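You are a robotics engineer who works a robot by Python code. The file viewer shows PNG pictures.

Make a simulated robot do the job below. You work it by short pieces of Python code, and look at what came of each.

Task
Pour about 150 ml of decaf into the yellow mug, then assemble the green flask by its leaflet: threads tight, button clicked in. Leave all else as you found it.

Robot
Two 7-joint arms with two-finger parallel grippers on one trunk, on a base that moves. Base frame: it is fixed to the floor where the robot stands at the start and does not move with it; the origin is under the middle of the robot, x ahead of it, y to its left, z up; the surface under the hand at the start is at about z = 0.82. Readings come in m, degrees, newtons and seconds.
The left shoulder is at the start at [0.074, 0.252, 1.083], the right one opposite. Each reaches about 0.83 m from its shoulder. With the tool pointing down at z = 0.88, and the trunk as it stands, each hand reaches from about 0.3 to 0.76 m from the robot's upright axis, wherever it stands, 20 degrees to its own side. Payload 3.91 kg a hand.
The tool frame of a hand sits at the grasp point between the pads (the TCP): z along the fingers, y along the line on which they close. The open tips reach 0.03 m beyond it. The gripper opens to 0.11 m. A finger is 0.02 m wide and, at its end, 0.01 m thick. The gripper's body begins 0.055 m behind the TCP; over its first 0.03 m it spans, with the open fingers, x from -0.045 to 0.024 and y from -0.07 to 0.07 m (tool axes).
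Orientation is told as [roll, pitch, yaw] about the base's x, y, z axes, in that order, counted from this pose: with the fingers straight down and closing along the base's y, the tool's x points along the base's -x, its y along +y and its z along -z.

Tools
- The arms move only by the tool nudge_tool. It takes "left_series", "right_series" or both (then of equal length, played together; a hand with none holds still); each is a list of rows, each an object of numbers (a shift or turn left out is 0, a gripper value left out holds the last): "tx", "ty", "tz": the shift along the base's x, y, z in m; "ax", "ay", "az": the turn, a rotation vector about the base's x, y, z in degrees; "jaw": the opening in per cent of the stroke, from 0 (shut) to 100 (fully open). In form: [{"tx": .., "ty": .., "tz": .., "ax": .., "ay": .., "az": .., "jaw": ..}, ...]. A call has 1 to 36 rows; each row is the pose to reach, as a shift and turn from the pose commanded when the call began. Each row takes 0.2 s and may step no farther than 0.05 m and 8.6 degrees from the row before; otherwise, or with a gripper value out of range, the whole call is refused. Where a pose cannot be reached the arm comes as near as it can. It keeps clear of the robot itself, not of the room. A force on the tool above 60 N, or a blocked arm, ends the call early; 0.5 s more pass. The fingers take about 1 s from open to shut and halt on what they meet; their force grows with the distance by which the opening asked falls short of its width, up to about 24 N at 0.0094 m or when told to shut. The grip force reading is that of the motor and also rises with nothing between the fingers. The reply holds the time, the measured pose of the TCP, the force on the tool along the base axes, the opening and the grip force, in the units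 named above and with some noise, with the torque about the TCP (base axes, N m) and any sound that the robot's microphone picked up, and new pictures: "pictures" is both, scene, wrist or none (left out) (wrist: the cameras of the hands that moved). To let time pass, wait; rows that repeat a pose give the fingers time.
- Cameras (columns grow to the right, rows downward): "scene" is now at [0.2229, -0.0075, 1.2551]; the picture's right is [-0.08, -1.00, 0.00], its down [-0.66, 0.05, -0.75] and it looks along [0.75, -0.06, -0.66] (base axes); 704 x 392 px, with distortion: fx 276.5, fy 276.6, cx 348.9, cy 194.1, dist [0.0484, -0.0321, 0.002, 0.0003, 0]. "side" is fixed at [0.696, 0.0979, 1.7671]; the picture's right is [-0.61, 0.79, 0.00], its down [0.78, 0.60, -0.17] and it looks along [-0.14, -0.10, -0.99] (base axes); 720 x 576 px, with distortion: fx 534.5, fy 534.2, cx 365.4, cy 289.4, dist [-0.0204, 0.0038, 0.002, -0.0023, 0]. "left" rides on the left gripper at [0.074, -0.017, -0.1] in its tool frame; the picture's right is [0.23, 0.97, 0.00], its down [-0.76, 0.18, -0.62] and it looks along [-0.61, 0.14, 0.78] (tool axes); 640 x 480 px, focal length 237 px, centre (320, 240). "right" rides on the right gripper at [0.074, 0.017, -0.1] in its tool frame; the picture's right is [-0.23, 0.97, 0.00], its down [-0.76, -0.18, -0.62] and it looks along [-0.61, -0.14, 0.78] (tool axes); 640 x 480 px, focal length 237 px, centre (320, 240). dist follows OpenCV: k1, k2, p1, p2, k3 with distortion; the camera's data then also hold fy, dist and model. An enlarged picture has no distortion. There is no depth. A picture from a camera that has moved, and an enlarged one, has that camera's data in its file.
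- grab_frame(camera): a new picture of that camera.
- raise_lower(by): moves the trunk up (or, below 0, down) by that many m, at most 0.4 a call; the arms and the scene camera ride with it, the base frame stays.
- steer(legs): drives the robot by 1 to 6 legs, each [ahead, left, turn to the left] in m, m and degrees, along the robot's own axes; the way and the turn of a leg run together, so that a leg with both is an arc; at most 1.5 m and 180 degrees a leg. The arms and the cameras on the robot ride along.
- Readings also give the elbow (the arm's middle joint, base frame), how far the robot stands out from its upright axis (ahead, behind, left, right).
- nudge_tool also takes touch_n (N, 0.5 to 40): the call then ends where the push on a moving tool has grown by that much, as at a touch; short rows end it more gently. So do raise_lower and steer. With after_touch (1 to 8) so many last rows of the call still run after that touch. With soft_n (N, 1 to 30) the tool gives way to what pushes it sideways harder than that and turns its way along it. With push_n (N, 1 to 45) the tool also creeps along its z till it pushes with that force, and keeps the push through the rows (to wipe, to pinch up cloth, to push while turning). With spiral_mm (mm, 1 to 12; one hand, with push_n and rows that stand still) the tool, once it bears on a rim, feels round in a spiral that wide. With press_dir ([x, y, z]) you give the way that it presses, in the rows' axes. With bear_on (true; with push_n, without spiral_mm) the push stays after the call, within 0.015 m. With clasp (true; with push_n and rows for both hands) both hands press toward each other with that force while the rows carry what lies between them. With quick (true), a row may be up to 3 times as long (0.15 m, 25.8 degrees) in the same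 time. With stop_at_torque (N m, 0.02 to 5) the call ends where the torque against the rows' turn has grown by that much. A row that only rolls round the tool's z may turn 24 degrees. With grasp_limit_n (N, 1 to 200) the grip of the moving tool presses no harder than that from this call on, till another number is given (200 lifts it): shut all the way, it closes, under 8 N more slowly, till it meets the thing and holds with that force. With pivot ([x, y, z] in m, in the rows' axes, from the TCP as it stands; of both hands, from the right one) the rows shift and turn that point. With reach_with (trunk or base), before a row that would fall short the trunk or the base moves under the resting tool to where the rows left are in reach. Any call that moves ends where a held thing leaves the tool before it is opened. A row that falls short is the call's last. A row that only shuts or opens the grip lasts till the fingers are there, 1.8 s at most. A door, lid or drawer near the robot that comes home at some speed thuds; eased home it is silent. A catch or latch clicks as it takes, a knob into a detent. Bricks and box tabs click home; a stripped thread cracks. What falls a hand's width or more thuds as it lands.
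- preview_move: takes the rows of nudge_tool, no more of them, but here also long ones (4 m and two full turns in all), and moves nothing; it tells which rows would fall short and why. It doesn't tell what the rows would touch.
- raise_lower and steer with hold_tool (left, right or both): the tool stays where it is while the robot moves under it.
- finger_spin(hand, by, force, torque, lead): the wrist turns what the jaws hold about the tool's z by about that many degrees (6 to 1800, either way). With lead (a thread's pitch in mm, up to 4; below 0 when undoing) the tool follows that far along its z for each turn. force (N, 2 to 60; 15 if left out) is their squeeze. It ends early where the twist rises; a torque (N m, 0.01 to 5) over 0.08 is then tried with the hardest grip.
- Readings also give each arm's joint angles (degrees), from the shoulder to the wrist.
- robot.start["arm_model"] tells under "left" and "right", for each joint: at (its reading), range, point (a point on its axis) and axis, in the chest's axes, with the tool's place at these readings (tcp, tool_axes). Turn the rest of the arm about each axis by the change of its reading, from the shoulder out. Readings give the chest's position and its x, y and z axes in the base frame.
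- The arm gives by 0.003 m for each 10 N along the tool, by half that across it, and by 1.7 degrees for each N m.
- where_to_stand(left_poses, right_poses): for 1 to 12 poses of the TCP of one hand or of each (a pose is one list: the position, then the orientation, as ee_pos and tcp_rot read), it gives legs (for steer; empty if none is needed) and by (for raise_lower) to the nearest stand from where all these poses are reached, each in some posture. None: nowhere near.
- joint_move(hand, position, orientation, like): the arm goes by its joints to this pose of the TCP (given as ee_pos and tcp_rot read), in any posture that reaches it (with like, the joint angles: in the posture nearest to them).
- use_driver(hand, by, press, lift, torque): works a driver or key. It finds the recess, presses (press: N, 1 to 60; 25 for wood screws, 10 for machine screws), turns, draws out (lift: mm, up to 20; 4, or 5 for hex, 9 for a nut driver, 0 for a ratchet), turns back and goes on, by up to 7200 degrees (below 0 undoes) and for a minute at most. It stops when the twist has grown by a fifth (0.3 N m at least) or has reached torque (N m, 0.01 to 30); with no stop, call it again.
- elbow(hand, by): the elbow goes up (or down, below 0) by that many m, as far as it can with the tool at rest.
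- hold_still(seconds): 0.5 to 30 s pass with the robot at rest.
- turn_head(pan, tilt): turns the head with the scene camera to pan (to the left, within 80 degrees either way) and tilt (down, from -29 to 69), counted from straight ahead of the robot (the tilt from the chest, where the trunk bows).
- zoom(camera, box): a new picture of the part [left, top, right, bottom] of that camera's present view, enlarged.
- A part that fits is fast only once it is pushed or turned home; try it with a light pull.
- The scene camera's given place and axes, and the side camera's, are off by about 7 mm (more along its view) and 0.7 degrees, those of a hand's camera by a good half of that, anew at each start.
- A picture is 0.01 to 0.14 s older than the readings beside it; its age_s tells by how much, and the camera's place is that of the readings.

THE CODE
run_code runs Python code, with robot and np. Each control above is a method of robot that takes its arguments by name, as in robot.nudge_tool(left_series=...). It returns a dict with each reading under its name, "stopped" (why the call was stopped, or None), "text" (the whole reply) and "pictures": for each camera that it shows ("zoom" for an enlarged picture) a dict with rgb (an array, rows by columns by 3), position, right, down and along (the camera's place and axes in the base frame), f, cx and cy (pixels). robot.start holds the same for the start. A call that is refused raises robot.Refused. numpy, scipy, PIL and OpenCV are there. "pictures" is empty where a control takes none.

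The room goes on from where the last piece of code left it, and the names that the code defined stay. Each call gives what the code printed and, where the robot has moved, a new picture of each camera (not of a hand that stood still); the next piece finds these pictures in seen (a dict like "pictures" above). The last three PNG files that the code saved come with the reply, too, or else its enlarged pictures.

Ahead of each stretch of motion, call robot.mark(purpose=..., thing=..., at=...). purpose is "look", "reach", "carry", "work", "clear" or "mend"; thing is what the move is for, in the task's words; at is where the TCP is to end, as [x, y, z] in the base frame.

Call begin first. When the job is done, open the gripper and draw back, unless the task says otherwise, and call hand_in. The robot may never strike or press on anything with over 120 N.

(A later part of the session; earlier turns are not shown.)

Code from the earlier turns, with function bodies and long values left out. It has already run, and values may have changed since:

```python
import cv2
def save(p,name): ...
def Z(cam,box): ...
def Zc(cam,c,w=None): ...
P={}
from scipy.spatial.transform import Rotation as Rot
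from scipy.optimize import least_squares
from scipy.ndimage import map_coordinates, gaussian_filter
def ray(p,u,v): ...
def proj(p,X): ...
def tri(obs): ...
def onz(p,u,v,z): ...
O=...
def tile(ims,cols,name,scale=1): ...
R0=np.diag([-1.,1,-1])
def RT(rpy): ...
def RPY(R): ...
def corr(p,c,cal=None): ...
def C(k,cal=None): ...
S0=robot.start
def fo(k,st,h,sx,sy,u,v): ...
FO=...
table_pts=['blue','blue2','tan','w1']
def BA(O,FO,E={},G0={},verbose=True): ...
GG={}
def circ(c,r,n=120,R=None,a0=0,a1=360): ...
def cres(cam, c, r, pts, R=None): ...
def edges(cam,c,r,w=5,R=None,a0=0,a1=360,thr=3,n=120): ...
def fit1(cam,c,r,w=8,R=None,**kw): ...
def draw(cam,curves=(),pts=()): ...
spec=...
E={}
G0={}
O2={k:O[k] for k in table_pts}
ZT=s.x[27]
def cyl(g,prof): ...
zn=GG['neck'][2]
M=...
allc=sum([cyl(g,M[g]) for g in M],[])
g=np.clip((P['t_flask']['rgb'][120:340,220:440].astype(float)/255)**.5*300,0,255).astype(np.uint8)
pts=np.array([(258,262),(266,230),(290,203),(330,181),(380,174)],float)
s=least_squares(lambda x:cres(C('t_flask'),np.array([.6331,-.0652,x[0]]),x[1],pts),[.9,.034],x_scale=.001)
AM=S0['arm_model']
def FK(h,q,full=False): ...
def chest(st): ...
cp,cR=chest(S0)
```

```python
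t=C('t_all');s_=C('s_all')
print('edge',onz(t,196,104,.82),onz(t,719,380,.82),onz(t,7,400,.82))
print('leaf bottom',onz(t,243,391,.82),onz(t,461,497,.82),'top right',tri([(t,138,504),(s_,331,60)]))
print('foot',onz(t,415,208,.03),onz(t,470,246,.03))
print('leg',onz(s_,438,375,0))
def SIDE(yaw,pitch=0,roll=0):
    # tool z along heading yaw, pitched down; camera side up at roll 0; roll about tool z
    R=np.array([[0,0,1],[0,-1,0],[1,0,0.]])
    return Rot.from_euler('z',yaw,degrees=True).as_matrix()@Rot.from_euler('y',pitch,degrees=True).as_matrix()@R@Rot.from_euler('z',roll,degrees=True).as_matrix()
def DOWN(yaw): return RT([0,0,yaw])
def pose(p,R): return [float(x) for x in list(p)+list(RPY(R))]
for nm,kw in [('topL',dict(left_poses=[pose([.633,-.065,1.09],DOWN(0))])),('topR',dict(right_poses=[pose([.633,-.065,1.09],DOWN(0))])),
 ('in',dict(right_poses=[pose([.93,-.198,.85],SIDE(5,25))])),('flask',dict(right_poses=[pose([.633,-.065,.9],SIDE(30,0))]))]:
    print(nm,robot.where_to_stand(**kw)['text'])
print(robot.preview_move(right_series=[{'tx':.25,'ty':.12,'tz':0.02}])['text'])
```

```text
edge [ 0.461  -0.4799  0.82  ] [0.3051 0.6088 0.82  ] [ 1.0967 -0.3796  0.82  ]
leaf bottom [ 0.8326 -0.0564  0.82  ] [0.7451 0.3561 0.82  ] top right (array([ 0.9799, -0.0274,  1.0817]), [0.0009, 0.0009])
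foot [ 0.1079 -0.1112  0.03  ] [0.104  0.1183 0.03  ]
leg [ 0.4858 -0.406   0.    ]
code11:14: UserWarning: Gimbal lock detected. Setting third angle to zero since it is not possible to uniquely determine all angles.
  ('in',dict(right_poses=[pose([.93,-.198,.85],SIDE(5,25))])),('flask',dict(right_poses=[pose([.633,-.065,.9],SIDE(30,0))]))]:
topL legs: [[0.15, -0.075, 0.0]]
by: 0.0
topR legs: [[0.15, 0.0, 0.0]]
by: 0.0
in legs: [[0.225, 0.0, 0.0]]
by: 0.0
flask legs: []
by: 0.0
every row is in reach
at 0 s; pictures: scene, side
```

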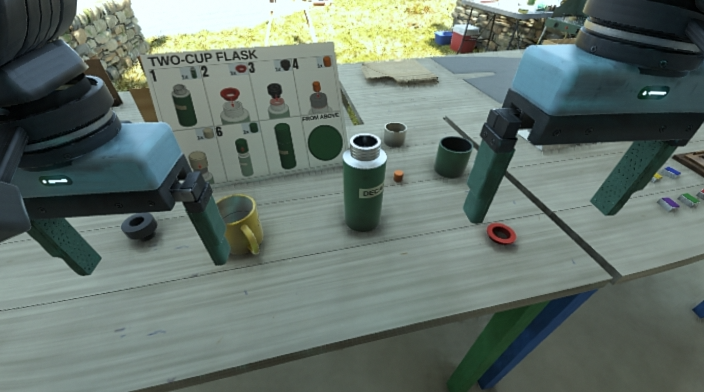

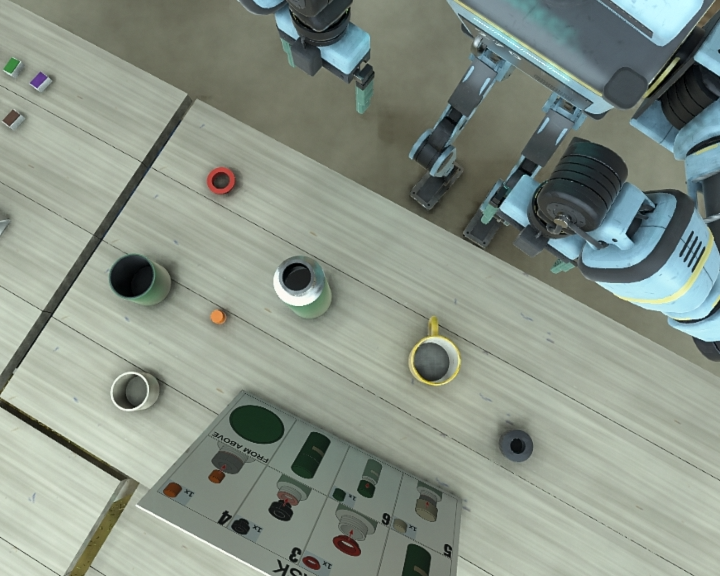

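```python
import warnings; warnings.filterwarnings('ignore')
from scipy.spatial.transform import Slerp
def rv(R): return Rot.from_matrix(R).as_rotvec()
def Rv(v): return Rot.from_rotvec(v).as_matrix()
def IK(h,p,R,q0,ch,it=30):
    cp,cR=ch; pt=cR.T@(np.array(p)-cp); Rt=cR.T@R; q=np.array(q0,float); lim=np.array(AM[h]['range'])
    for _ in range(it):
        T,RR,pp,ax=FK(h,q,True); e=np.concatenate([pt-T,.3*rv(Rt@RR.T)])
        if np.linalg.norm(e)<2e-4: break
        J=np.vstack([np.cross(ax,T-pp).T,.3*ax.T]); w=np.ones(7)
        for _ in range(3):
            Jw=J*w; dq=w*(Jw.T@np.linalg.solve(Jw@Jw.T+1e-4*np.eye(6),e)); dq=np.degrees(dq); dq*=min(1,15/np.abs(dq).max())
            bad=((q+dq<lim[:,0])|(q+dq>lim[:,1]))&(w>0)
            if not bad.any(): break
            w[bad]=0
        q=np.clip(q+dq,lim[:,0],lim[:,1])
    return q,np.linalg.norm(e),cp+cR@pp[3]
def sim(h,q,keys,ch,n=15,pr=True):
    T,RR=FK(h,q); p=ch[0]+ch[1]@T; R=ch[1]@RR
    for nm,p2,R2 in keys:
        p2=np.array(p2); w=rv(R2@R.T); em=0; ez=9;m6=999
        for s in np.linspace(0,1,n+1)[1:]:
            q,e,el=IK(h,p+(p2-p)*s,Rv(w*s)@R,q,ch); em=max(em,e); ez=min(ez,el[2]);m6=min(m6,abs(q[5]))
        if pr: print('%-8s'%nm,np.round(q),'elbow',np.round(el,2),'err %.3f minz %.2f min6 %d'%(em,ez,m6))
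        p,R=p2,R2
    return q
ch=(cp+[.16,-.05,0],cR)
F=np.array([.6331,-.0652,0]);Zv=np.array([0,0,1.])
q=S0['right_joint angles']
for nm,mid in [('+',SIDE(20,45,90)),('-',SIDE(20,45,-90))]:
    print(nm)
    sim('right',q,[('mid',[.58,-.2,1.02],mid),('flask',F+Zv*.91,SIDE(40,0,0)),('pour0',[.62,.1,.92],SIDE(40,0,-30)),('pour',[.67,.08,.93],SIDE(40,0,-85))],ch)
print('camdown')
sim('right',q,[('flask',F+Zv*.93,SIDE(40,15,180)),('pour0',[.62,.1,.92],SIDE(40,15,150)),('pour',[.67,.08,.93],SIDE(40,0,95))],ch)
```

```text
+
mid      [ 170.   39. -126.  143. -120.   56. -171.] elbow [ 0.43 -0.49  1.28] err 0.035 minz 1.12 min6 55
flask    [ 170.  -23. -140.  144. -161.   83. -171.] elbow [ 0.45 -0.15  1.29] err 0.175 minz 1.28 min6 55
pour0    [ 170.  -23. -144.  134. -161.   88. -171.] elbow [ 0.45 -0.16  1.29] err 0.299 minz 1.29 min6 79
pour     [ 170.  -23. -144.  142. -163.  103. -171.] elbow [ 0.45 -0.16  1.29] err 0.553 minz 1.29 min6 89
-
mid      [ 116.   49.  -65.  142. -116.   91.  -22.] elbow [ 0.47 -0.54  1.07] err 0.023 minz 1.07 min6 86
flask    [  33.   10.  -30.  129. -164.   36.   -4.] elbow [ 0.27 -0.34  0.75] err 0.023 minz 0.75 min6 35
pour0    [  26.  -21.  -35.  112. -164.   32.  -63.] elbow [ 0.23 -0.17  0.78] err 0.028 minz 0.75 min6 32
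pour     [  35.  -21.  -30.  109. -164.   36. -114.] elbow [ 0.28 -0.17  0.78] err 0.027 minz 0.78 min6 32
camdown
flask    [  52.   20.  -38.  134. -162.   61. -163.] elbow [ 0.37 -0.4   0.79] err 0.014 minz 0.79 min6 60
pour0    [ 159.  -22. -133.  115. -162.   65.  -60.] elbow [ 0.48 -0.16  1.25] err 0.108 minz 0.80 min6 60
pour     [ 158.  -22. -136.  111. -162.   73. -113.] elbow [ 0.48 -0.16  1.25] err 0.080 minz 1.24 min6 65
at 0 s; pictures: none, as the robot has not moved
```

```python
def Ra(a,d): return Rv(np.array(a,float)*np.radians(d))
def AIK(h,p,R,psi,ch):
    # analytic: psi = elbow swivel, 0 = lowest, 90 = straight outward
    cp,cR=ch; sg=1 if h=='left' else -1
    S=cp+cR@[.02,.252*sg,0]; W=np.array(p)-.19*R[:,2]; d=np.linalg.norm(W-S)
    u=np.array([.03,0,-.3328]); f=np.array([-.03,0,-.3072]); a=np.linalg.norm(u);b=np.linalg.norm(f)
    c=(d*d-a*a-b*b)/(2*a*b)
    if abs(c)>1: return None
    q4=np.degrees(np.arccos(c)+np.arctan2(.03,.3328)+np.arctan2(.03,.3072))
    R4=Ra([0,-1,0],q4); w=u+R4@f; n0=w/np.linalg.norm(w); e0=u-n0*(u@n0); e0/=np.linalg.norm(e0)
    n=(W-S)/d; dn=-Zv+n*n[2]; dn/=np.linalg.norm(dn); out=np.cross(n,dn)*sg
    e=dn*np.cos(np.radians(psi))+out*np.sin(np.radians(psi))
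    Ru=np.stack([n,e,np.cross(n,e)],1)@np.stack([n0,e0,np.cross(n0,e0)],1).T
    a1,a2,a3=Rot.from_matrix(cR.T@Ru).as_euler('YXZ',degrees=True)
    Rw=(Ru@R4).T@R@R0
    b1,b2,b3=Rot.from_matrix(Rw).as_euler('ZYZ',degrees=True)
    wr=lambda x:(x+180)%360-180
    q=np.array([-a1,a2*sg,a3*sg,q4,wr(b1+180)*sg,b2,wr(b3+180)*sg])
    return q,S+Ru@u
print(AIK('right',S0['right_ee_pos'],DOWN(0),75,(cp,cR)))
def lst(h,nm,p,R,ch,psis=(40,60,80,100)):
    for ps in psis:
        r=AIK(h,p,R,ps,ch)
        print('%-10s'%nm,ps,None if r is None else (np.round(r[0]).astype(int).tolist(),np.round(r[1],2).tolist()))
for dx in (0,.14):
  ch=(cp+[dx,-.05*(dx>0),0],cR); print('dx',dx)
  for yaw in (10,40,70):
    lst('right','flask%d'%yaw,F+Zv*.91,SIDE(yaw),ch,(60,80))
    Rr=SIDE(yaw,0,-80); lst('right','pour%d'%yaw,np.array([.597,.175,.94])-.11*Rr[:,0],Rr,ch,(60,80))
```

```text
(array([130.7663,  41.4777, -61.5026, 117.4523, -65.1665, 116.511 , -96.188 ]), array([ 0.3335, -0.4533,  1.1428]))
dx 0
flask10    60 ([79, 26, -68, 105, 149, 59, 80], [0.31, -0.37, 0.88])
flask10    80 ([95, 29, -89, 105, 153, 67, 96], [0.35, -0.39, 0.95])
pour10     60 ([86, 7, -78, 93, 148, 70, 2], [0.35, -0.26, 0.9])
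pour10     80 ([100, 8, -94, 93, 158, 77, 16], [0.38, -0.27, 0.96])
flask40    60 ([75, 34, -58, 101, 175, 15, 58], [0.28, -0.42, 0.88])
flask40    80 ([92, 39, -82, 101, 142, 22, 106], [0.32, -0.44, 0.95])
pour40     60 ([88, 11, -70, 81, 158, 23, -4], [0.36, -0.29, 0.91])
pour40     80 ([100, 14, -89, 81, 148, 29, 24], [0.38, -0.3, 0.97])
flask70    60 ([80, 32, -54, 81, -42, 33, -82], [0.31, -0.41, 0.9])
flask70    80 ([94, 37, -78, 81, -6, 28, -107], [0.33, -0.43, 0.96])
pour70     60 ([97, -2, -67, 41, -26, 31, -178], [0.38, -0.21, 0.96])
pour70     80 ([103, -1, -86, 41, 4, 30, 168], [0.39, -0.22, 0.98])
dx 0.14
flask10    60 ([78, 23, -84, 124, 141, 85, 79], [0.45, -0.4, 0.87])
flask10    80 ([96, 22, -102, 124, 150, 95, 94], [0.5, -0.4, 0.94])
pour10     60 ([84, -1, -90, 106, 144, 94, 0], [0.48, -0.27, 0.88])
pour10     80 ([100, -3, -103, 106, 157, 102, 15], [0.52, -0.26, 0.96])
flask40    60 ([69, 37, -69, 126, 155, 39, 71], [0.4, -0.48, 0.87])
flask40    80 ([91, 40, -92, 126, 145, 48, 95], [0.45, -0.49, 0.94])
pour40     60 ([84, 11, -80, 104, 154, 48, -3], [0.48, -0.33, 0.89])
pour40     80 ([99, 11, -96, 104, 154, 55, 16], [0.52, -0.34, 0.96])
flask70    60 ([68, 39, -56, 114, -80, 15, -47], [0.39, -0.49, 0.87])
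flask70    80 ([88, 45, -82, 114, 43, 5, -160], [0.43, -0.52, 0.95])
pour70     60 ([88, 7, -73, 82, -107, 6, -97], [0.5, -0.32, 0.91])
pour70     80 ([100, 9, -91, 82, 105, 8, 66], [0.53, -0.33, 0.97])
at 0 s; pictures: none, as the robot has not moved
```

```python
def flipb(q):
    q=np.array(q,float); wr=lambda x:(x+180)%360-180; q[4]=wr(q[4]+180);q[5]*=-1;q[6]=wr(q[6]+180); return q
def lst(h,nm,p,R,ch,psis=(60,90),fl=False):
    o=[]
    for ps in psis:
        r=AIK(h,p,R,ps,ch)
        o.append(None if r is None else (np.round(flipb(r[0]) if fl else r[0]).astype(int).tolist(),np.round(r[1],2).tolist()))
    print('%-8s'%nm,*o)
for dx,dz,pit in ((.15,0,31),(.14,.08,22)):
  ch=(cp+[dx,-.05,dz],Ra([0,1,0],pit)); print('dx',dx,dz)
  Rr=SIDE(35,0,-85)
  for nm,p,R in [('flask',F+Zv*.91,SIDE(35)),('pour',np.array([.597,.175,.94])-.11*Rr[:,0],Rr),('ring',[.561,-.33,.853],SIDE(35,90)),('ringF',F+Zv*1.04,SIDE(35,90)),('hold',F+Zv*.90,SIDE(35,15)),('btn',[.76,-.17,.86],SIDE(10,90)),('btnF',F+Zv*1.09,SIDE(10,90)),
     ('in',[.93,-.198,.854],SIDE(-5,20)),('inF',F+Zv*1.03,SIDE(35,-20,180)),('out',[.78,-.312,.87],SIDE(0,15)),('outF',F+Zv*1.02,SIDE(35,-15,180))]:
    lst('right',nm,p,R,ch,fl=True)
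  for nm,p,R in [('stop',[.625,.369,.875],DOWN(0)),('stopF',F+Zv*1.05,DOWN(-30)),('topF',F+Zv*1.11,DOWN(-30))]:
    lst('left',nm,p,R,ch)
```

```text
dx 0.15 0
flask    ([70, 36, -73, 128, -30, -48, -106], [0.41, -0.47, 0.87]) ([102, 36, -107, 128, -35, -63, -78], [0.49, -0.47, 0.98])
pour     ([84, 10, -82, 108, -27, -58, 172], [0.49, -0.33, 0.89]) ([108, 8, -105, 108, -22, -69, -163], [0.55, -0.32, 1.0])
ring     ([70, 51, -36, 127, 71, -114, -158], [0.38, -0.55, 0.93]) ([113, 64, -89, 127, 84, -87, -152], [0.39, -0.59, 1.06])
ringF    ([115, 6, -56, 90, 82, -123, -136], [0.56, -0.31, 1.06]) ([134, 14, -81, 90, 103, -102, -137], [0.54, -0.35, 1.16])
hold     ([75, 34, -70, 131, -5, -58, -121], [0.43, -0.47, 0.88]) ([107, 36, -104, 131, -11, -62, -88], [0.5, -0.47, 1.01])
btn      ([101, 16, -60, 72, 63, -105, -143], [0.53, -0.37, 0.98]) ([118, 20, -91, 72, 88, -87, -139], [0.54, -0.39, 1.07])
btnF     ([121, 4, -53, 85, 86, -127, -111], [0.56, -0.3, 1.1]) ([138, 12, -79, 85, 106, -106, -113], [0.54, -0.34, 1.19])
in       ([90, 17, -63, 67, -6, -52, -110], [0.51, -0.37, 0.92]) ([106, 20, -94, 67, 5, -52, -88], [0.53, -0.39, 1.0])
inF      ([77, 33, -69, 131, -43, -48, 83], [0.44, -0.46, 0.89]) ([108, 35, -102, 131, -46, -68, 107], [0.5, -0.47, 1.01])
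out      ([63, 45, -44, 112, -8, -54, -116], [0.37, -0.52, 0.88]) ([96, 54, -89, 112, -10, -58, -85], [0.42, -0.56, 0.99])
outF     ([77, 34, -69, 133, -35, -49, 78], [0.44, -0.46, 0.89]) ([109, 36, -102, 133, -40, -67, 104], [0.5, -0.47, 1.02])
stop     ([69, 59, -24, 105, -110, 113, -152], [0.36, 0.48, 0.96]) ([116, 73, -87, 105, -92, 89, -147], [0.35, 0.51, 1.07])
stopF    ([117, 1, -56, 85, -99, 123, -131], [0.56, 0.18, 1.07]) ([135, 9, -80, 85, -77, 103, -131], [0.55, 0.22, 1.17])
topF     ([124, -1, -52, 78, -96, 127, -132], [0.55, 0.17, 1.12]) ([140, 6, -77, 78, -74, 108, -134], [0.54, 0.21, 1.2])
dx 0.14 0.08
flask    ([56, 34, -76, 116, -48, -41, -91], [0.38, -0.47, 0.93]) ([85, 33, -110, 116, -48, -60, -69], [0.47, -0.46, 1.02])
pour     ([70, 10, -87, 98, -41, -51, -177], [0.46, -0.33, 0.94]) ([92, 6, -111, 98, -33, -66, -155], [0.52, -0.31, 1.04])
ring     ([51, 49, -38, 121, 58, -106, -166], [0.35, -0.54, 0.97]) ([90, 61, -87, 121, 72, -82, -154], [0.39, -0.58, 1.1])
ringF    ([97, 9, -60, 93, 75, -117, -139], [0.54, -0.33, 1.1]) ([118, 15, -86, 93, 96, -95, -137], [0.54, -0.36, 1.2])
hold     ([59, 34, -74, 121, -18, -47, -113], [0.4, -0.47, 0.94]) ([89, 34, -108, 121, -25, -57, -82], [0.48, -0.46, 1.04])
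btn      ([86, 14, -63, 65, 58, -96, -147], [0.52, -0.36, 1.03]) ([102, 18, -93, 65, 83, -80, -142], [0.54, -0.37, 1.11])
btnF     ([103, 7, -57, 90, 79, -121, -113], [0.55, -0.32, 1.13]) ([122, 14, -83, 90, 100, -99, -112], [0.54, -0.35, 1.23])
in       ([77, 11, -65, 51, -17, -41, -99], [0.49, -0.34, 0.99]) ([90, 13, -95, 51, -5, -43, -80], [0.52, -0.35, 1.04])
inF      ([61, 34, -73, 122, -64, -44, 100], [0.4, -0.46, 0.94]) ([91, 34, -107, 122, -60, -68, 115], [0.48, -0.46, 1.05])
out      ([49, 41, -48, 101, -21, -44, -106], [0.35, -0.5, 0.94]) ([78, 49, -89, 101, -22, -54, -77], [0.42, -0.53, 1.03])
outF     ([61, 34, -73, 123, -55, -43, 93], [0.4, -0.47, 0.94]) ([91, 34, -107, 123, -54, -66, 112], [0.48, -0.47, 1.06])
stop     ([51, 54, -24, 101, -119, 105, -157], [0.34, 0.46, 1.0]) ([87, 69, -76, 101, -100, 82, -149], [0.35, 0.5, 1.11])
stopF    ([99, 4, -61, 88, -105, 117, -133], [0.54, 0.2, 1.11]) ([118, 10, -85, 88, -84, 96, -131], [0.55, 0.23, 1.21])
topF     ([105, 2, -57, 85, -101, 122, -132], [0.55, 0.19, 1.14]) ([124, 9, -82, 85, -79, 101, -132], [0.54, 0.22, 1.24])
at 0 s; pictures: none, as the robot has not moved
```

```python
robot.mark(purpose='reach',thing='green flask',at=[.633,-.065,.915])
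r=robot.raise_lower(by=.08); print(r['text'])
r=robot.steer(legs=[[.15,-.05,0]]); print(r['text']); ST=r
```

```text
t: 1.6
left_ee_pos: [0.3988, 0.1655, 1.135]
left_tcp_rot: [-0.1, 0.1, 0.1]
left_contact_force: [0.4, -0.2, 1.4]
left_moment: [0.0, 0.01, -0.03]
left_gripper_width: 0.1103
left_finger_force: 0.1
left_joint angles: [115.6, 37.6, -61.8, 116.6, 105.4, -115.2, 82.8]
left_elbow: [0.3373, 0.4352, 1.1906]
right_ee_pos: [0.3891, -0.1882, 1.18]
right_tcp_rot: [-0.1, 0.1, 0.1]
right_contact_force: [-0.6, -0.3, 0.4]
right_moment: [-0.01, 0.0, 0.01]
right_gripper_width: 0.11
right_finger_force: 0.1
right_joint angles: [125.3, 41.6, -64.8, 114.6, -66.7, 115.2, -99.8]
right_elbow: [0.3165, -0.4524, 1.2309]
trunk travel left (down, up): [-0.427, 0.088]
robot x, y, heading: [0.0039, 0.0012, 0.1]
stands out: [0.448, 0.28, 0.509, 0.527]
chest position: [0.0395, 0.0006, 1.1728]
chest axes: [[0.9135, 0.0, -0.4068], [0.0, 1.0, 0.0], [0.4068, 0.0, 0.9135]]
head pan, tilt: [-4.8, 41.1]
t: 3.6
left_ee_pos: [0.5481, 0.1161, 1.1354]
left_tcp_rot: [-0.1, 0.0, 0.1]
left_contact_force: [-0.2, -0.4, -0.1]
left_moment: [0.01, -0.01, 0.03]
left_gripper_width: 0.1103
left_finger_force: 0.1
left_joint angles: [115.7, 37.6, -61.8, 116.6, 105.4, -115.2, 82.8]
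left_elbow: [0.4865, 0.3851, 1.1858]
right_ee_pos: [0.5379, -0.2379, 1.1827]
right_tcp_rot: [-0.1, 0.0, 0.1]
right_contact_force: [0.1, 0.5, -0.2]
right_moment: [-0.02, -0.01, 0.01]
right_gripper_width: 0.11
right_finger_force: 0.2
right_joint angles: [125.4, 41.6, -64.8, 114.6, -66.6, 115.3, -99.7]
right_elbow: [0.4648, -0.5045, 1.231]
trunk travel left (down, up): [-0.426, 0.089]
robot x, y, heading: [0.1487, -0.0504, -0.0]
stands out: [0.447, 0.28, 0.509, 0.527]
chest position: [0.1868, -0.0487, 1.1723]
chest axes: [[0.9139, 0.0, -0.406], [0.0, 1.0, -0.0001], [0.406, 0.0002, 0.9139]]
head pan, tilt: [-4.8, 41.1]
at 4 s; pictures: scene, right, left, side
```

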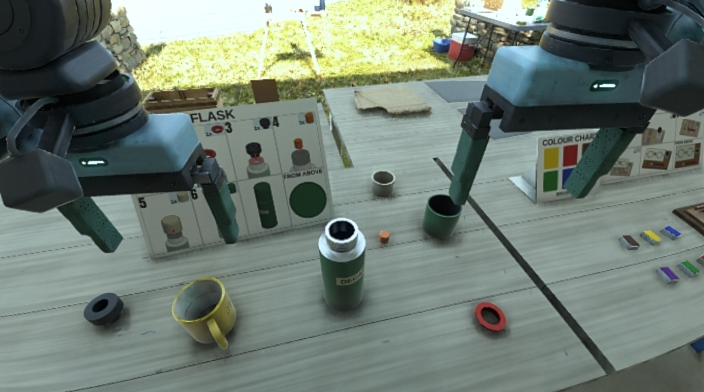

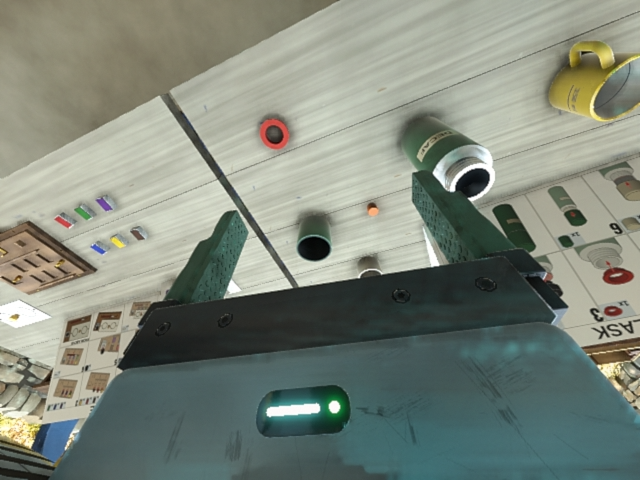

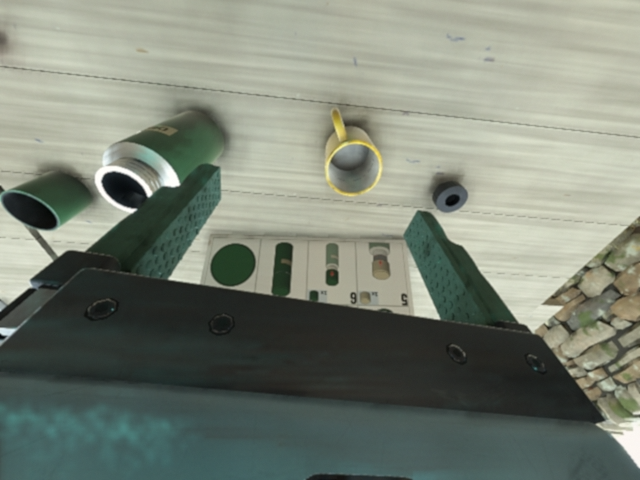

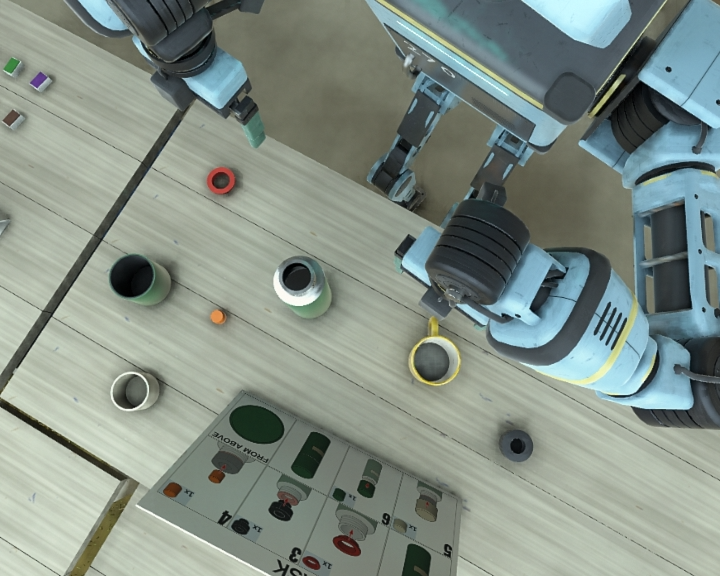

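```python
NAME={'s':'scene','t':'side','l':'left','r':'right'}
DIST={'s':[0.0484,-0.0321,0.002,0.0003,0],'t':[-0.0204,0.0038,0.002,-0.0023,0]}
SIZE={'s':(704,392),'t':(720,576),'l':(640,480),'r':(640,480)}
def shot(key,X,w=None):
    c=key[0]; p=corr(robot.grab_frame(camera=NAME[c])['pictures'][NAME[c]],c)
    uv=proj(p,X)[0]
    if c in DIST:
        x,y=(uv-[p['cx'],p['cy']])/p['f']; k1,k2,p1,p2,_=DIST[c]; r2=x*x+y*y; k=1+k1*r2+k2*r2*r2
        uv=np.array([x*k+2*p1*x*y+p2*(r2+2*x*x),y*k+p1*(r2+2*y*y)+2*p2*x*y])*p['f']+[p['cx'],p['cy']]
    W,H=SIZE[c]; w=w or W/6; h=w*H/W
    uv=[float(np.clip(uv[0],w/2,W-w/2)),float(np.clip(uv[1],h/2,H-h/2))]
    P[key]=Zc(NAME[c],uv,w); return C(key)
GG['stop'][3]=.026
new={'neck':('slr',[0,1]),'ring':('sr',[0,1]),'stop':('sl',[1]),'btn':('sr',[0]),'in':('s',[1]),'mug':('sl',[0]),'out':('sr',[0])}
ims=[];NEW=[]
for g,(cs,ris) in new.items():
    for c in cs:
        k=c+'2_'+g; cam=shot(k,GG[g][:3])
        for i in ris:
            cc,rr,pts=fit1(cam,GG[g][:3],GG[g][3+i],6); print(k,(cc-GG[g][:3])*1000,round((rr-GG[g][3+i])*1000,2),len(pts)); NEW.append((g,k,i,pts))
        ims.append(draw(cam,cyl(g,M[g])))
tile(ims[:6],3,'a.png');tile(ims[6:],3,'b.png')
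```

```text
s2_neck [0.0029 0.1136 0.    ] 0.02 116
s2_neck [0.0033 0.1214 0.    ] 0.03 120
l2_neck [-0.36   -0.2282  0.    ] 0.03 12
l2_neck [ 2.1603 -0.9724  0.    ] 0.0 80
r2_neck [-0.6423 -2.2513  0.    ] -0.18 88
r2_neck [-0.6773 -2.2332  0.    ] -0.24 99
s2_ring [-0.656  0.052  0.   ] 0.06 115
s2_ring [-0.622   0.0277  0.    ] 0.06 120
r2_ring [0.2255 0.2108 0.    ] -0.04 118
r2_ring [0.2626 0.1608 0.    ] -0.07 120
s2_stop [-0.0754  0.6338  0.    ] 0.12 115
l2_stop [0.8434 1.9247 0.    ] 0.09 114
s2_btn [-0.5548  0.2326  0.    ] -0.2 101
r2_btn [-0.5808 -0.9475  0.    ] -0.06 100
s2_in [ 0.0925 -0.1873  0.    ] -0.03 120
s2_mug [-0.1059  0.4827  0.    ] 0.11 118
l2_mug [1.3284 0.6511 0.    ] 0.28 120
s2_out [-1.7722 -0.0846  0.    ] -0.95 65
r2_out [-0.5965  0.7618  0.    ] 0.65 105
a.png cell 800 500
b.png cell 800 500
at 4 s; pictures: none, as the robot has not moved
```

```python
for g,k,i,pts in NEW:
    if len(pts)>70 and g!='out': E[g].append((k,i,pts))
E['mug']=[e for e in E['mug'] if e[0]!='r_mug']
O2.pop('tan',None)
s=BA(O2,FO,E,G0)
GG['stop'][3]=.026
tile([draw(C(k),cyl(k[3:],M[k[3:]])) for k in ['s2_neck','l2_neck','s2_mug','l2_mug']],2,'d.png')
```

```text
s [-1.7758  3.0809  2.9951] [ 0.1717 -0.4095  0.2163]
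t [ 5.2798 -0.3748 -6.5071] [-0.2015  0.2266  0.328 ]
l [-0.6082 -1.0659 10.3537] [-0.3476  0.2615 -0.3124]
r [-2.5085 -0.6261 -4.0478] [-0.5976  0.3871  0.1056]
finger,table [0.0097 0.0008 0.0295 0.8214] cost 73.21765662555013
s_LL [-0.0243 -0.1864]
s_LL [-0.7126  0.1152]
s_LR [ 0.0868 -0.1953]
s_RL [-0.3401  0.4178]
s_RR [-0.0566  0.0319]
s_RR [-0.1906  0.1034]
t_RR [-0.0215 -0.173 ]
t_RL [ 0.0705 -0.3771]
t_LR [-0.2028 -0.2865]
t_LL [-0.3746  0.0291]
l_1 [-0.1066  0.5093]
l_1 [-0.1881  0.7128]
l_2 [-0.3082  0.3565]
l_2 [-0.213   0.2272]
r_1 [ 0.1619 -0.1182]
r_1 [ 0.1568 -0.1832]
r_2 [-0.5228 -0.437 ]
r_2 [-0.3218 -0.8204]
blue [0.5988 0.3481 0.8215] [-0.3  0.9 -0.5  0.3 -0.3  0.4]
blue2 [0.5892 0.3393 0.8214] [-0.2  0.3 -0.3 -0.1 -0.   0.4]
w1 [ 0.538  -0.2316  0.8214] [-0.  -0.5  0.4  0.3]
neck [ 0.6337 -0.0651  1.0107  0.0261  0.0209] [0.16 0.16 0.16 0.13 0.14 0.15 0.54 0.21 0.23]
ring [ 0.562  -0.3285  0.8341  0.0258  0.0167] [0.08 0.05 0.07 0.05 0.19 0.21 0.09 0.11 0.25 0.23]
stop [  0.6257   0.3705   0.8637 -25.6884   0.0127] [0.22 0.19 0.45 0.14 0.48]
btn [ 0.7604 -0.1695  0.8437  0.0104] [0.15 0.23 0.2  0.14]
out [ 0.7899 -0.3109  0.8979  0.0381] [0.38 0.26]
in [ 0.9415 -0.1964  0.871   0.032   0.0288] [0.08 0.05 0.04 0.08]
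mug [0.5978 0.1759 0.9062 0.0401] [0.12 0.36 0.17 0.15 0.37]
d.png cell 800 500
at 4 s; pictures: d.png
```

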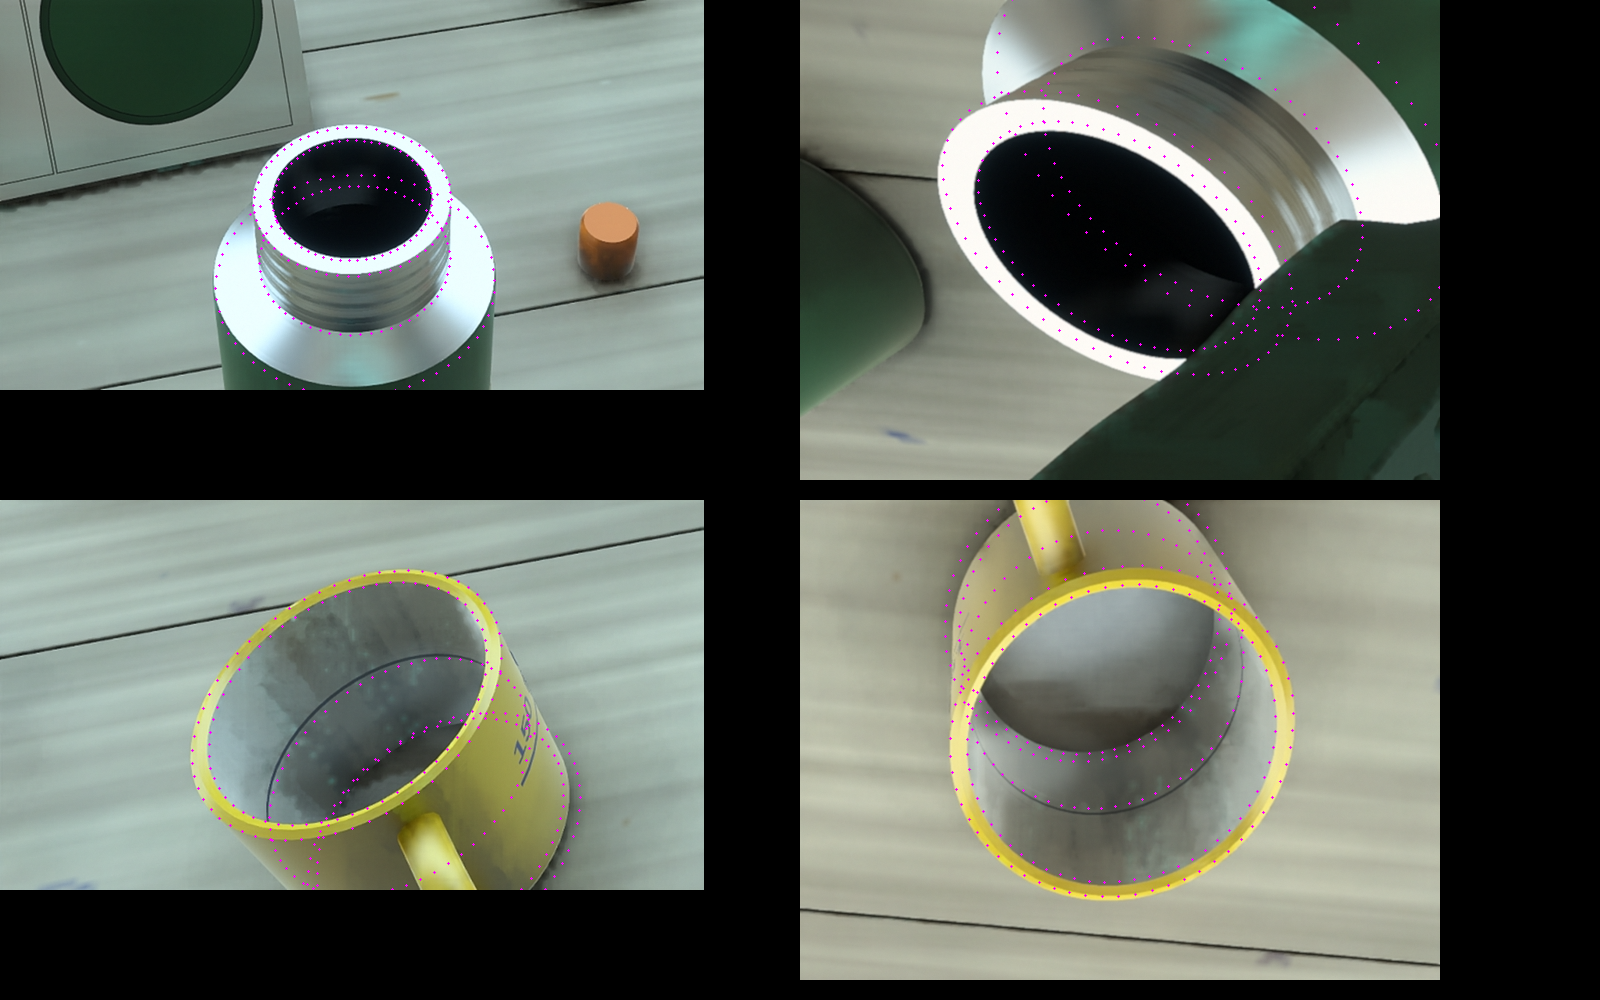

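```python
ZT=.8205
F=np.array([.6334,-.0651,0]); MUG=np.array([.5972,.1756,.906])
CMD={h:[np.array(ST[h+'_ee_pos']),DOWN(0),100.] for h in ('left','right')}
def meas(h,st=None):
    st=st or ST; return np.array(st[h+'_ee_pos']),RT(st[h+'_tcp_rot'])
def dense(h,keys,vl=.035,va=7.5,blend=.03):
    p,R,j=CMD[h]; ps=[p];qs=[Rot.from_matrix(R).as_quat()];js=[j];ds=.02
    for k in keys:
        p2=np.array(k[0],float);R2=R if k[1] is None else k[1];j2=j if len(k)<3 or k[2] is None else k[2]; sl=k[3] if len(k)>3 else 1
        w=rv(R2@R.T); T=max(np.linalg.norm(p2-p)/vl,np.degrees(np.linalg.norm(w))/va,.2)/sl; n=int(np.ceil(T/ds))
        for s in np.linspace(0,1,n+1)[1:]:
            ps.append(p+(p2-p)*s); q=Rot.from_matrix(Rv(w*s)@R).as_quat(); qs.append(q if q@qs[-1]>0 else -q); js.append(j+(j2-j)*s)
        p,R,j=p2,R2,j2
    A=np.hstack([ps,qs,np.array(js)[:,None]]); m=max(1,int(blend/.035/ds))
    A=np.vstack([np.repeat(A[:1],2*m,0),A,np.repeat(A[-1:],2*m,0)])
    A=np.stack([np.convolve(A[:,i],np.ones(2*m+1)/(2*m+1),'valid') for i in range(8)],1)
    return A,int(np.ceil(len(A)*ds))
def samp(A,n):
    idx=np.round(np.linspace(0,len(A)-1,n+1)[1:]).astype(int)
    return [(A[i,:3],Rot.from_quat(A[i,3:7]).as_matrix(),float(np.clip(A[i,7],0,100))) for i in idx]
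def torows(h,path):
    p0,Rr,j0=CMD[h]; rows=[]
    for p,R,j in path:
        d=np.array(p)-p0; w=np.degrees(rv(R@Rr.T)); row=dict(zip(['tx','ty','tz','ax','ay','az'],[float(x) for x in list(d)+list(w)]))
        if j is not None and abs(j-j0)>1e-3: row['jaw']=float(j); j0=j
        rows.append(row)
    return rows
def plan(h,keys,**kw): A,n=dense(h,keys,**kw); return samp(A,n)
def brief(r,hs):
    for h in hs:
        p,R=meas(h,r); print(h,'t',r['t'],'pos',p,'err',np.round((p-CMD[h][0])*1000,1),np.round(np.degrees(rv(R@CMD[h][1].T)),1),'F',r[h+'_contact_force'],'M',r[h+'_moment'],'w',r[h+'_gripper_width'],r[h+'_finger_force'],'\n   q',r[h+'_joint angles'],'el',r[h+'_elbow'])
    ex=[l for l in r['text'].split('\n') if not l.startswith(('t:','left_','right_','trunk travel','robot x','stands out','chest ','head pan'))]
    if r['stopped'] or ex: print('  >>',r['stopped'],ex)
def run(paths,quiet=False,**kw):
    global ST
    r=robot.nudge_tool(**{h+'_series':torows(h,p) for h,p in paths.items()},**kw); ST=r
    for h,p in paths.items():
        if r['stopped']: CMD[h]=[meas(h)[0],meas(h)[1] if np.linalg.norm(rv(p[-1][1]@CMD[h][1].T))>1e-3 else CMD[h][1],p[-1][2] if p[-1][2] is not None else CMD[h][2]]
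        else: CMD[h]=[np.array(p[-1][0]),p[-1][1],p[-1][2] if p[-1][2] is not None else CMD[h][2]]
    if not quiet or r['stopped']: brief(r,paths)
    return r
def go(h,keys,vl=.035,va=7.5,blend=.03,**kw): return run({h:plan(h,keys,vl=vl,va=va,blend=blend)},**kw)
def jaw(h,j,**kw): return run({h:[(CMD[h][0],CMD[h][1],j)]},**kw)
def prev(h,path): print(len(path),'rows:',robot.preview_move(**{h+'_series':torows(h,path)})['text'])
def handpts(h,w=.11):
    def box(x,y,z,n=5): return np.array([[a,b,c] for a in np.linspace(*x,n) for b in np.linspace(*y,n) for c in np.linspace(*z,n)])
    cy=-.017 if h=='left' else .017
    L=[box((-.01,.01),(s*w/2,s*(w/2+.011)),(0,.03),3) for s in (1,-1)]+[box((-.011,.011),(s*w/2,s*(w/2+.017)),(-.055,0),3) for s in (1,-1)]
    L+=[box((-.024,.024),(-.07,.07),(-.11,-.055),7),box((-.047,-.024),(-.02,.02),(-.11,-.055),3),box((.055,.098),(cy-.022,cy+.022),(-.135,-.085),3)]
    L+=[circ([0,0,z],.048,16) for z in (-.115,-.14)]+[circ([0,0,z],.06,16) for z in (-.17,-.19,-.22)]
    return np.vstack(L)
OBS={'flask':[.6334,-.0651,.0385,1.011],'mug':[.597,.176,.042,.906],'handle':[.553,.143,.02,.9],'ring':[.5615,-.3292,.026,.833],'stop':[.625,.37,.026,.863],'btn':[.76,-.17,.012,.843],'out':[.7897,-.3115,.0385,.897],'in':[.9414,-.197,.032,.869]}
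def clear(h,path,skip=(),extra=None):
    best={}
    for i,(p,R,j) in enumerate(path):
        X=handpts(h,.11*(100 if j is None else j)/100)
        if extra is not None: X=np.vstack([X,extra])
        X=X@R.T+p; D={'table':(X[:,2]-ZT).min()}
        for k,(x,y,r,z) in OBS.items():
            if k in skip: continue
            a=np.hypot(X[:,0]-x,X[:,1]-y)-r;b=X[:,2]-z; D[k]=np.where((a>0)&(b>0),np.hypot(a,b),np.maximum(a,b)).min()
        u=np.array([-.0875,.4125,0]);v=np.array([.1473,.029,.2617]);Y=X-[.8326,-.0564,.82]
        D['leaf']=np.linalg.norm(Y-np.outer(np.clip(Y@u/(u@u),0,1),u)-np.outer(np.clip(Y@v/(v@v),0,1),v),axis=1).min()
        for k,d in D.items():
            if k not in best or d<best[k][0]: best[k]=(round(float(d),3),i)
    print({k:v for k,v in best.items() if v[0]<.06})
def simp(h,path,every=4):
    q=np.array(ST[h+'_joint angles']);ch=chest(ST)
    for i,(p,R,j) in enumerate(path):
        q,e,el=IK(h,p,R,q,ch)
        if i%every==0 or i==len(path)-1 or e>.002: print(i,np.round(q),np.round(el,2),round(e,3))
ch=chest(ST); dirv=lambda a:np.array([np.cos(np.radians(a)),np.sin(np.radians(a)),0])
pre=F-.10*dirv(35)+Zv*.97; Rpre=SIDE(35,15)
q1=flipb(AIK('right',pre,Rpre,85,ch)[0]); q0=np.array(ST['right_joint angles']); print(q1)
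path=[]
for s in np.linspace(0,1,11):
    T,RR,pp,_=FK('right',q0+(q1-q0)*s,True); path.append((ch[0]+ch[1]@T,ch[1]@RR,100)); print(np.round(path[-1][0],3),np.round(path[-1][1][:,2],2),np.round(ch[0]+ch[1]@pp[3],2))
clear('right',path)
```

```text
[  87.3164   49.4106 -100.2834  144.2792  -19.5726  -62.6096  -94.4813]
[ 0.537 -0.237  1.181] [-0. -0. -1.] [ 0.46 -0.5   1.23]
[ 0.521 -0.183  1.145] [-0.13  0.25 -0.96] [ 0.47 -0.5   1.21]
[ 0.5   -0.133  1.124] [-0.25  0.48 -0.84] [ 0.47 -0.51  1.19]
[ 0.483 -0.09   1.116] [-0.32  0.68 -0.65] [ 0.46 -0.51  1.17]
[ 0.474 -0.057  1.117] [-0.32  0.84 -0.43] [ 0.46 -0.51  1.15]
[ 0.478 -0.036  1.12 ] [-0.23  0.95 -0.21] [ 0.46 -0.52  1.13]
[ 0.494 -0.027  1.116] [-0.05  1.   -0.04] [ 0.45 -0.52  1.12]
[ 0.518 -0.031  1.099] [0.18 0.98 0.05] [ 0.45 -0.52  1.1 ]
[ 0.54  -0.049  1.068] [0.43 0.9  0.03] [ 0.44 -0.53  1.08]
[ 0.554 -0.08   1.023] [ 0.65  0.76 -0.08] [ 0.43 -0.53  1.07]
[ 0.552 -0.122  0.97 ] [ 0.79  0.55 -0.26] [ 0.42 -0.53  1.05]
{'flask': (0.003, 9)}
at 4 s; pictures: none, as the robot has not moved
```

```python
def jpath(h,p,R,psi,fl=True,n=21):
    ch=chest(ST); q1=AIK(h,p,R,psi,ch)[0]; q1=flipb(q1) if fl else q1; q0=np.array(ST[h+'_joint angles']); path=[]
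    for s in np.linspace(0,1,n):
        T,RR=FK(h,q0+(q1-q0)*s); path.append((ch[0]+ch[1]@T,ch[1]@RR,100))
    return q1,path
for yaw,b,z,pt in [(45,.09,.98,15),(55,.10,.98,15),(60,.11,.98,20),(60,.11,1.0,25),(70,.12,1.0,25)]:
    pre=F-b*dirv(yaw)+Zv*z; q1,path=jpath('right',pre,SIDE(yaw,pt),88); print(yaw,np.round(q1)); clear('right',path)
for yaw in (40,50):
  for ro in (0,-70,-90):
    Rr=SIDE(yaw,0,ro); lst('right','p%d'%ro,(np.array([.597,.175,.95])-.11*Rr[:,0]) if ro else F+Zv*.905,Rr,ch,(75,95),True)
```

```text
45 [ 89.  56. -95. 140. -13. -42. -99.]
{'flask': (0.015, 18)}
55 [  84.   63.  -86.  136.    0.  -21. -113.]
{'flask': (0.023, 18)}
60 [  85.   65.  -83.  134.   38.  -17. -148.]
{'flask': (0.044, 19)}
60 [  92.   65.  -84.  135.   50.  -24. -153.]
{'flask': (0.048, 19)}
70 [ 92.  66. -81. 127.  98. -23. 156.]
{'flask': (0.029, 18)}
p0       ([71, 37, -89, 114, -52, -41, -76], [0.41, -0.48, 0.97]) ([91, 34, -113, 114, -52, -54, -62], [0.47, -0.47, 1.04])
p-70     ([82, 9, -98, 92, -42, -49, -146], [0.48, -0.32, 0.98]) ([95, 5, -114, 92, -37, -59, -132], [0.52, -0.3, 1.05])
p-90     ([85, 11, -95, 97, -36, -50, -172], [0.49, -0.33, 1.0]) ([99, 8, -111, 97, -32, -58, -156], [0.52, -0.32, 1.07])
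p0       ([69, 40, -84, 111, -61, -25, -68], [0.4, -0.49, 0.97]) ([89, 38, -109, 111, -63, -40, -53], [0.46, -0.48, 1.04])
p-70     ([82, 10, -95, 87, -48, -33, -140], [0.49, -0.33, 0.99]) ([95, 7, -112, 87, -47, -44, -125], [0.52, -0.31, 1.05])
p-90     ([85, 12, -92, 92, -40, -33, -167], [0.49, -0.34, 1.0]) ([99, 9, -109, 92, -41, -43, -149], [0.52, -0.33, 1.07])
at 4 s; pictures: none, as the robot has not moved
```

```python
STOP=np.array([.6250,.3700,0])
pre=F-.11*dirv(52)+Zv*.99; Rpre=SIDE(52,15); q1,path=jpath('right',pre,Rpre,88); print(q1); clear('right',path)
robot.mark(purpose='reach',thing='stopper',at=[.625,.37,1.0])
go('left',[(STOP+Zv*1.0,DOWN(0),78)])
robot.mark(purpose='reach',thing='green flask',at=[.633,-.065,.905])
ST=robot.joint_move(hand='right',position=pre.tolist(),orientation=RPY(Rpre).tolist(),like=q1.tolist()); CMD['right']=[pre,Rpre,100.]; brief(ST,['right'])
```

```text
[  83.939    63.9869  -86.4416  139.7827   -2.1685  -26.1263 -109.8966]
{'flask': (0.032, 18)}
left t 6.1 pos [0.6239 0.3689 0.9986] err [-1.1 -1.1 -1.4] [-0.  -0.1 -0.2] F [-1.1, 0.4, 0.4] M [-0.01, -0.01, 0.02] w 0.0869 0.2 
   q [111.7, 70.0, -82.9, 101.8, 90.2, -95.0, 31.6] el [0.3489, 0.5047, 1.1601]
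  >> None ["left joints allow a turn about the tool's z of: [200.0, -140.0]"]
right t 10.4 pos [ 0.5668 -0.1512  0.9902] err [1.1 0.6 0.2] [0.3 0.1 0.2] F [-0.1, 0.2, -0.5] M [-0.02, 0.05, -0.01] w 0.11 0.0 
   q [83.1, 63.8, -86.1, 139.7, -2.9, -26.1, -109.5] el [0.3564, -0.591, 1.0808]
at 10 s; pictures: scene, right, left, side
```

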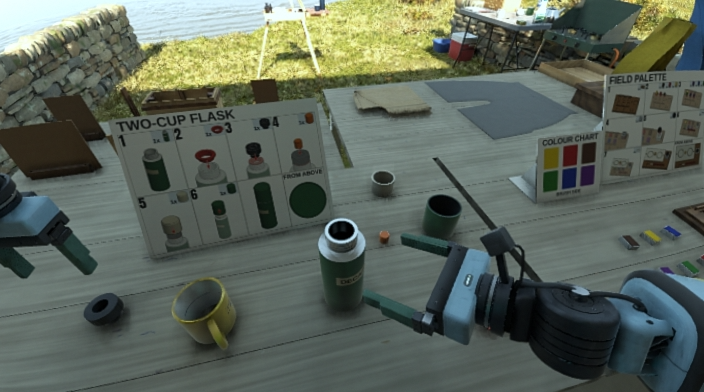

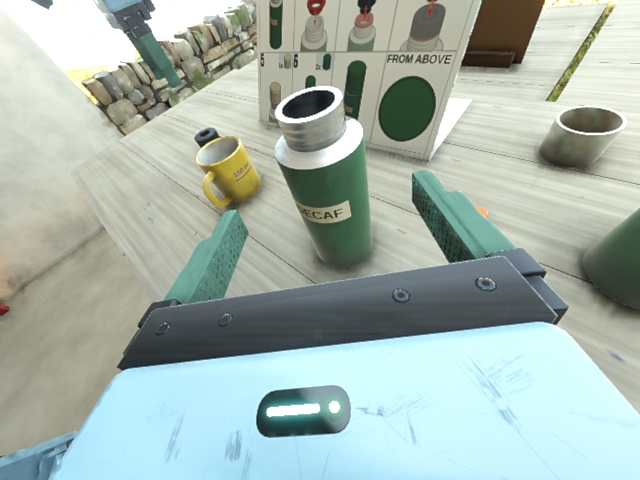

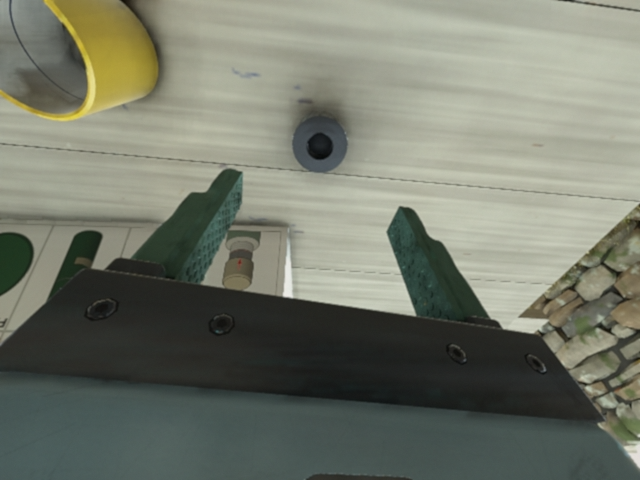

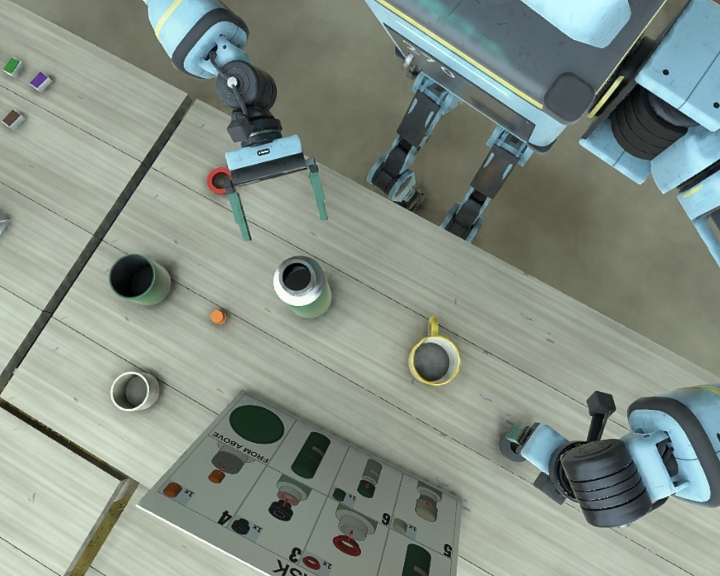

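```python
cam=shot('l3_stop',GG['stop'][:3]); print(fit1(cam,GG['stop'][:3],.0126,12)[:2])
cam=shot('r3_neck',GG['neck'][:3]); print(fit1(cam,GG['neck'][:3],.021,12)[:2])
YP=42
path=plan('right',[(F-.045*dirv(YP)+Zv*.925,SIDE(YP,3)),(F+Zv*.905,SIDE(YP))],vl=.025)
clear('right',path);simp('right',path,2);prev('right',path)
r=run({'right':path})
```

```text
(array([0.6257, 0.3682, 0.8637]), np.float64(0.012508373807391147))
(array([ 0.6331, -0.0663,  1.0107]), np.float64(0.022377806839240528))
{'table': (0.025, 7), 'flask': (0.016, 7)}
0 [  81.   63.  -85.  139.   -5.  -27. -109.] [ 0.36 -0.58  1.07] 0.0
2 [  68.   54.  -79.  133.  -22.  -31. -102.] [ 0.36 -0.55  1.01] 0.0
4 [ 58.  44. -73. 124. -38. -32. -97.] [ 0.36 -0.51  0.95] 0.0
6 [ 55.  37. -70. 115. -46. -27. -93.] [ 0.36 -0.48  0.93] 0.0
7 [ 55.  35. -70. 114. -47. -27. -92.] [ 0.36 -0.47  0.92] 0.0
8 rows: every row is in reach
right t 12.5 pos [ 0.634  -0.0649  0.9029] err [ 0.6  0.2 -2.1] [-0.  -0.  -0.1] F [0.1, -0.2, 0.7] M [-0.01, 0.0, 0.01] w 0.11 0.0 
   q [54.2, 35.3, -69.2, 113.2, -47.8, -26.3, -91.9] el [0.3593, -0.4698, 0.9189]
  >> None ["right joints allow a turn about the tool's z of: [270.0, -130.0]"]
at 12 s; pictures: scene, right, side, 081_zoom.png, 083_zoom.png
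```

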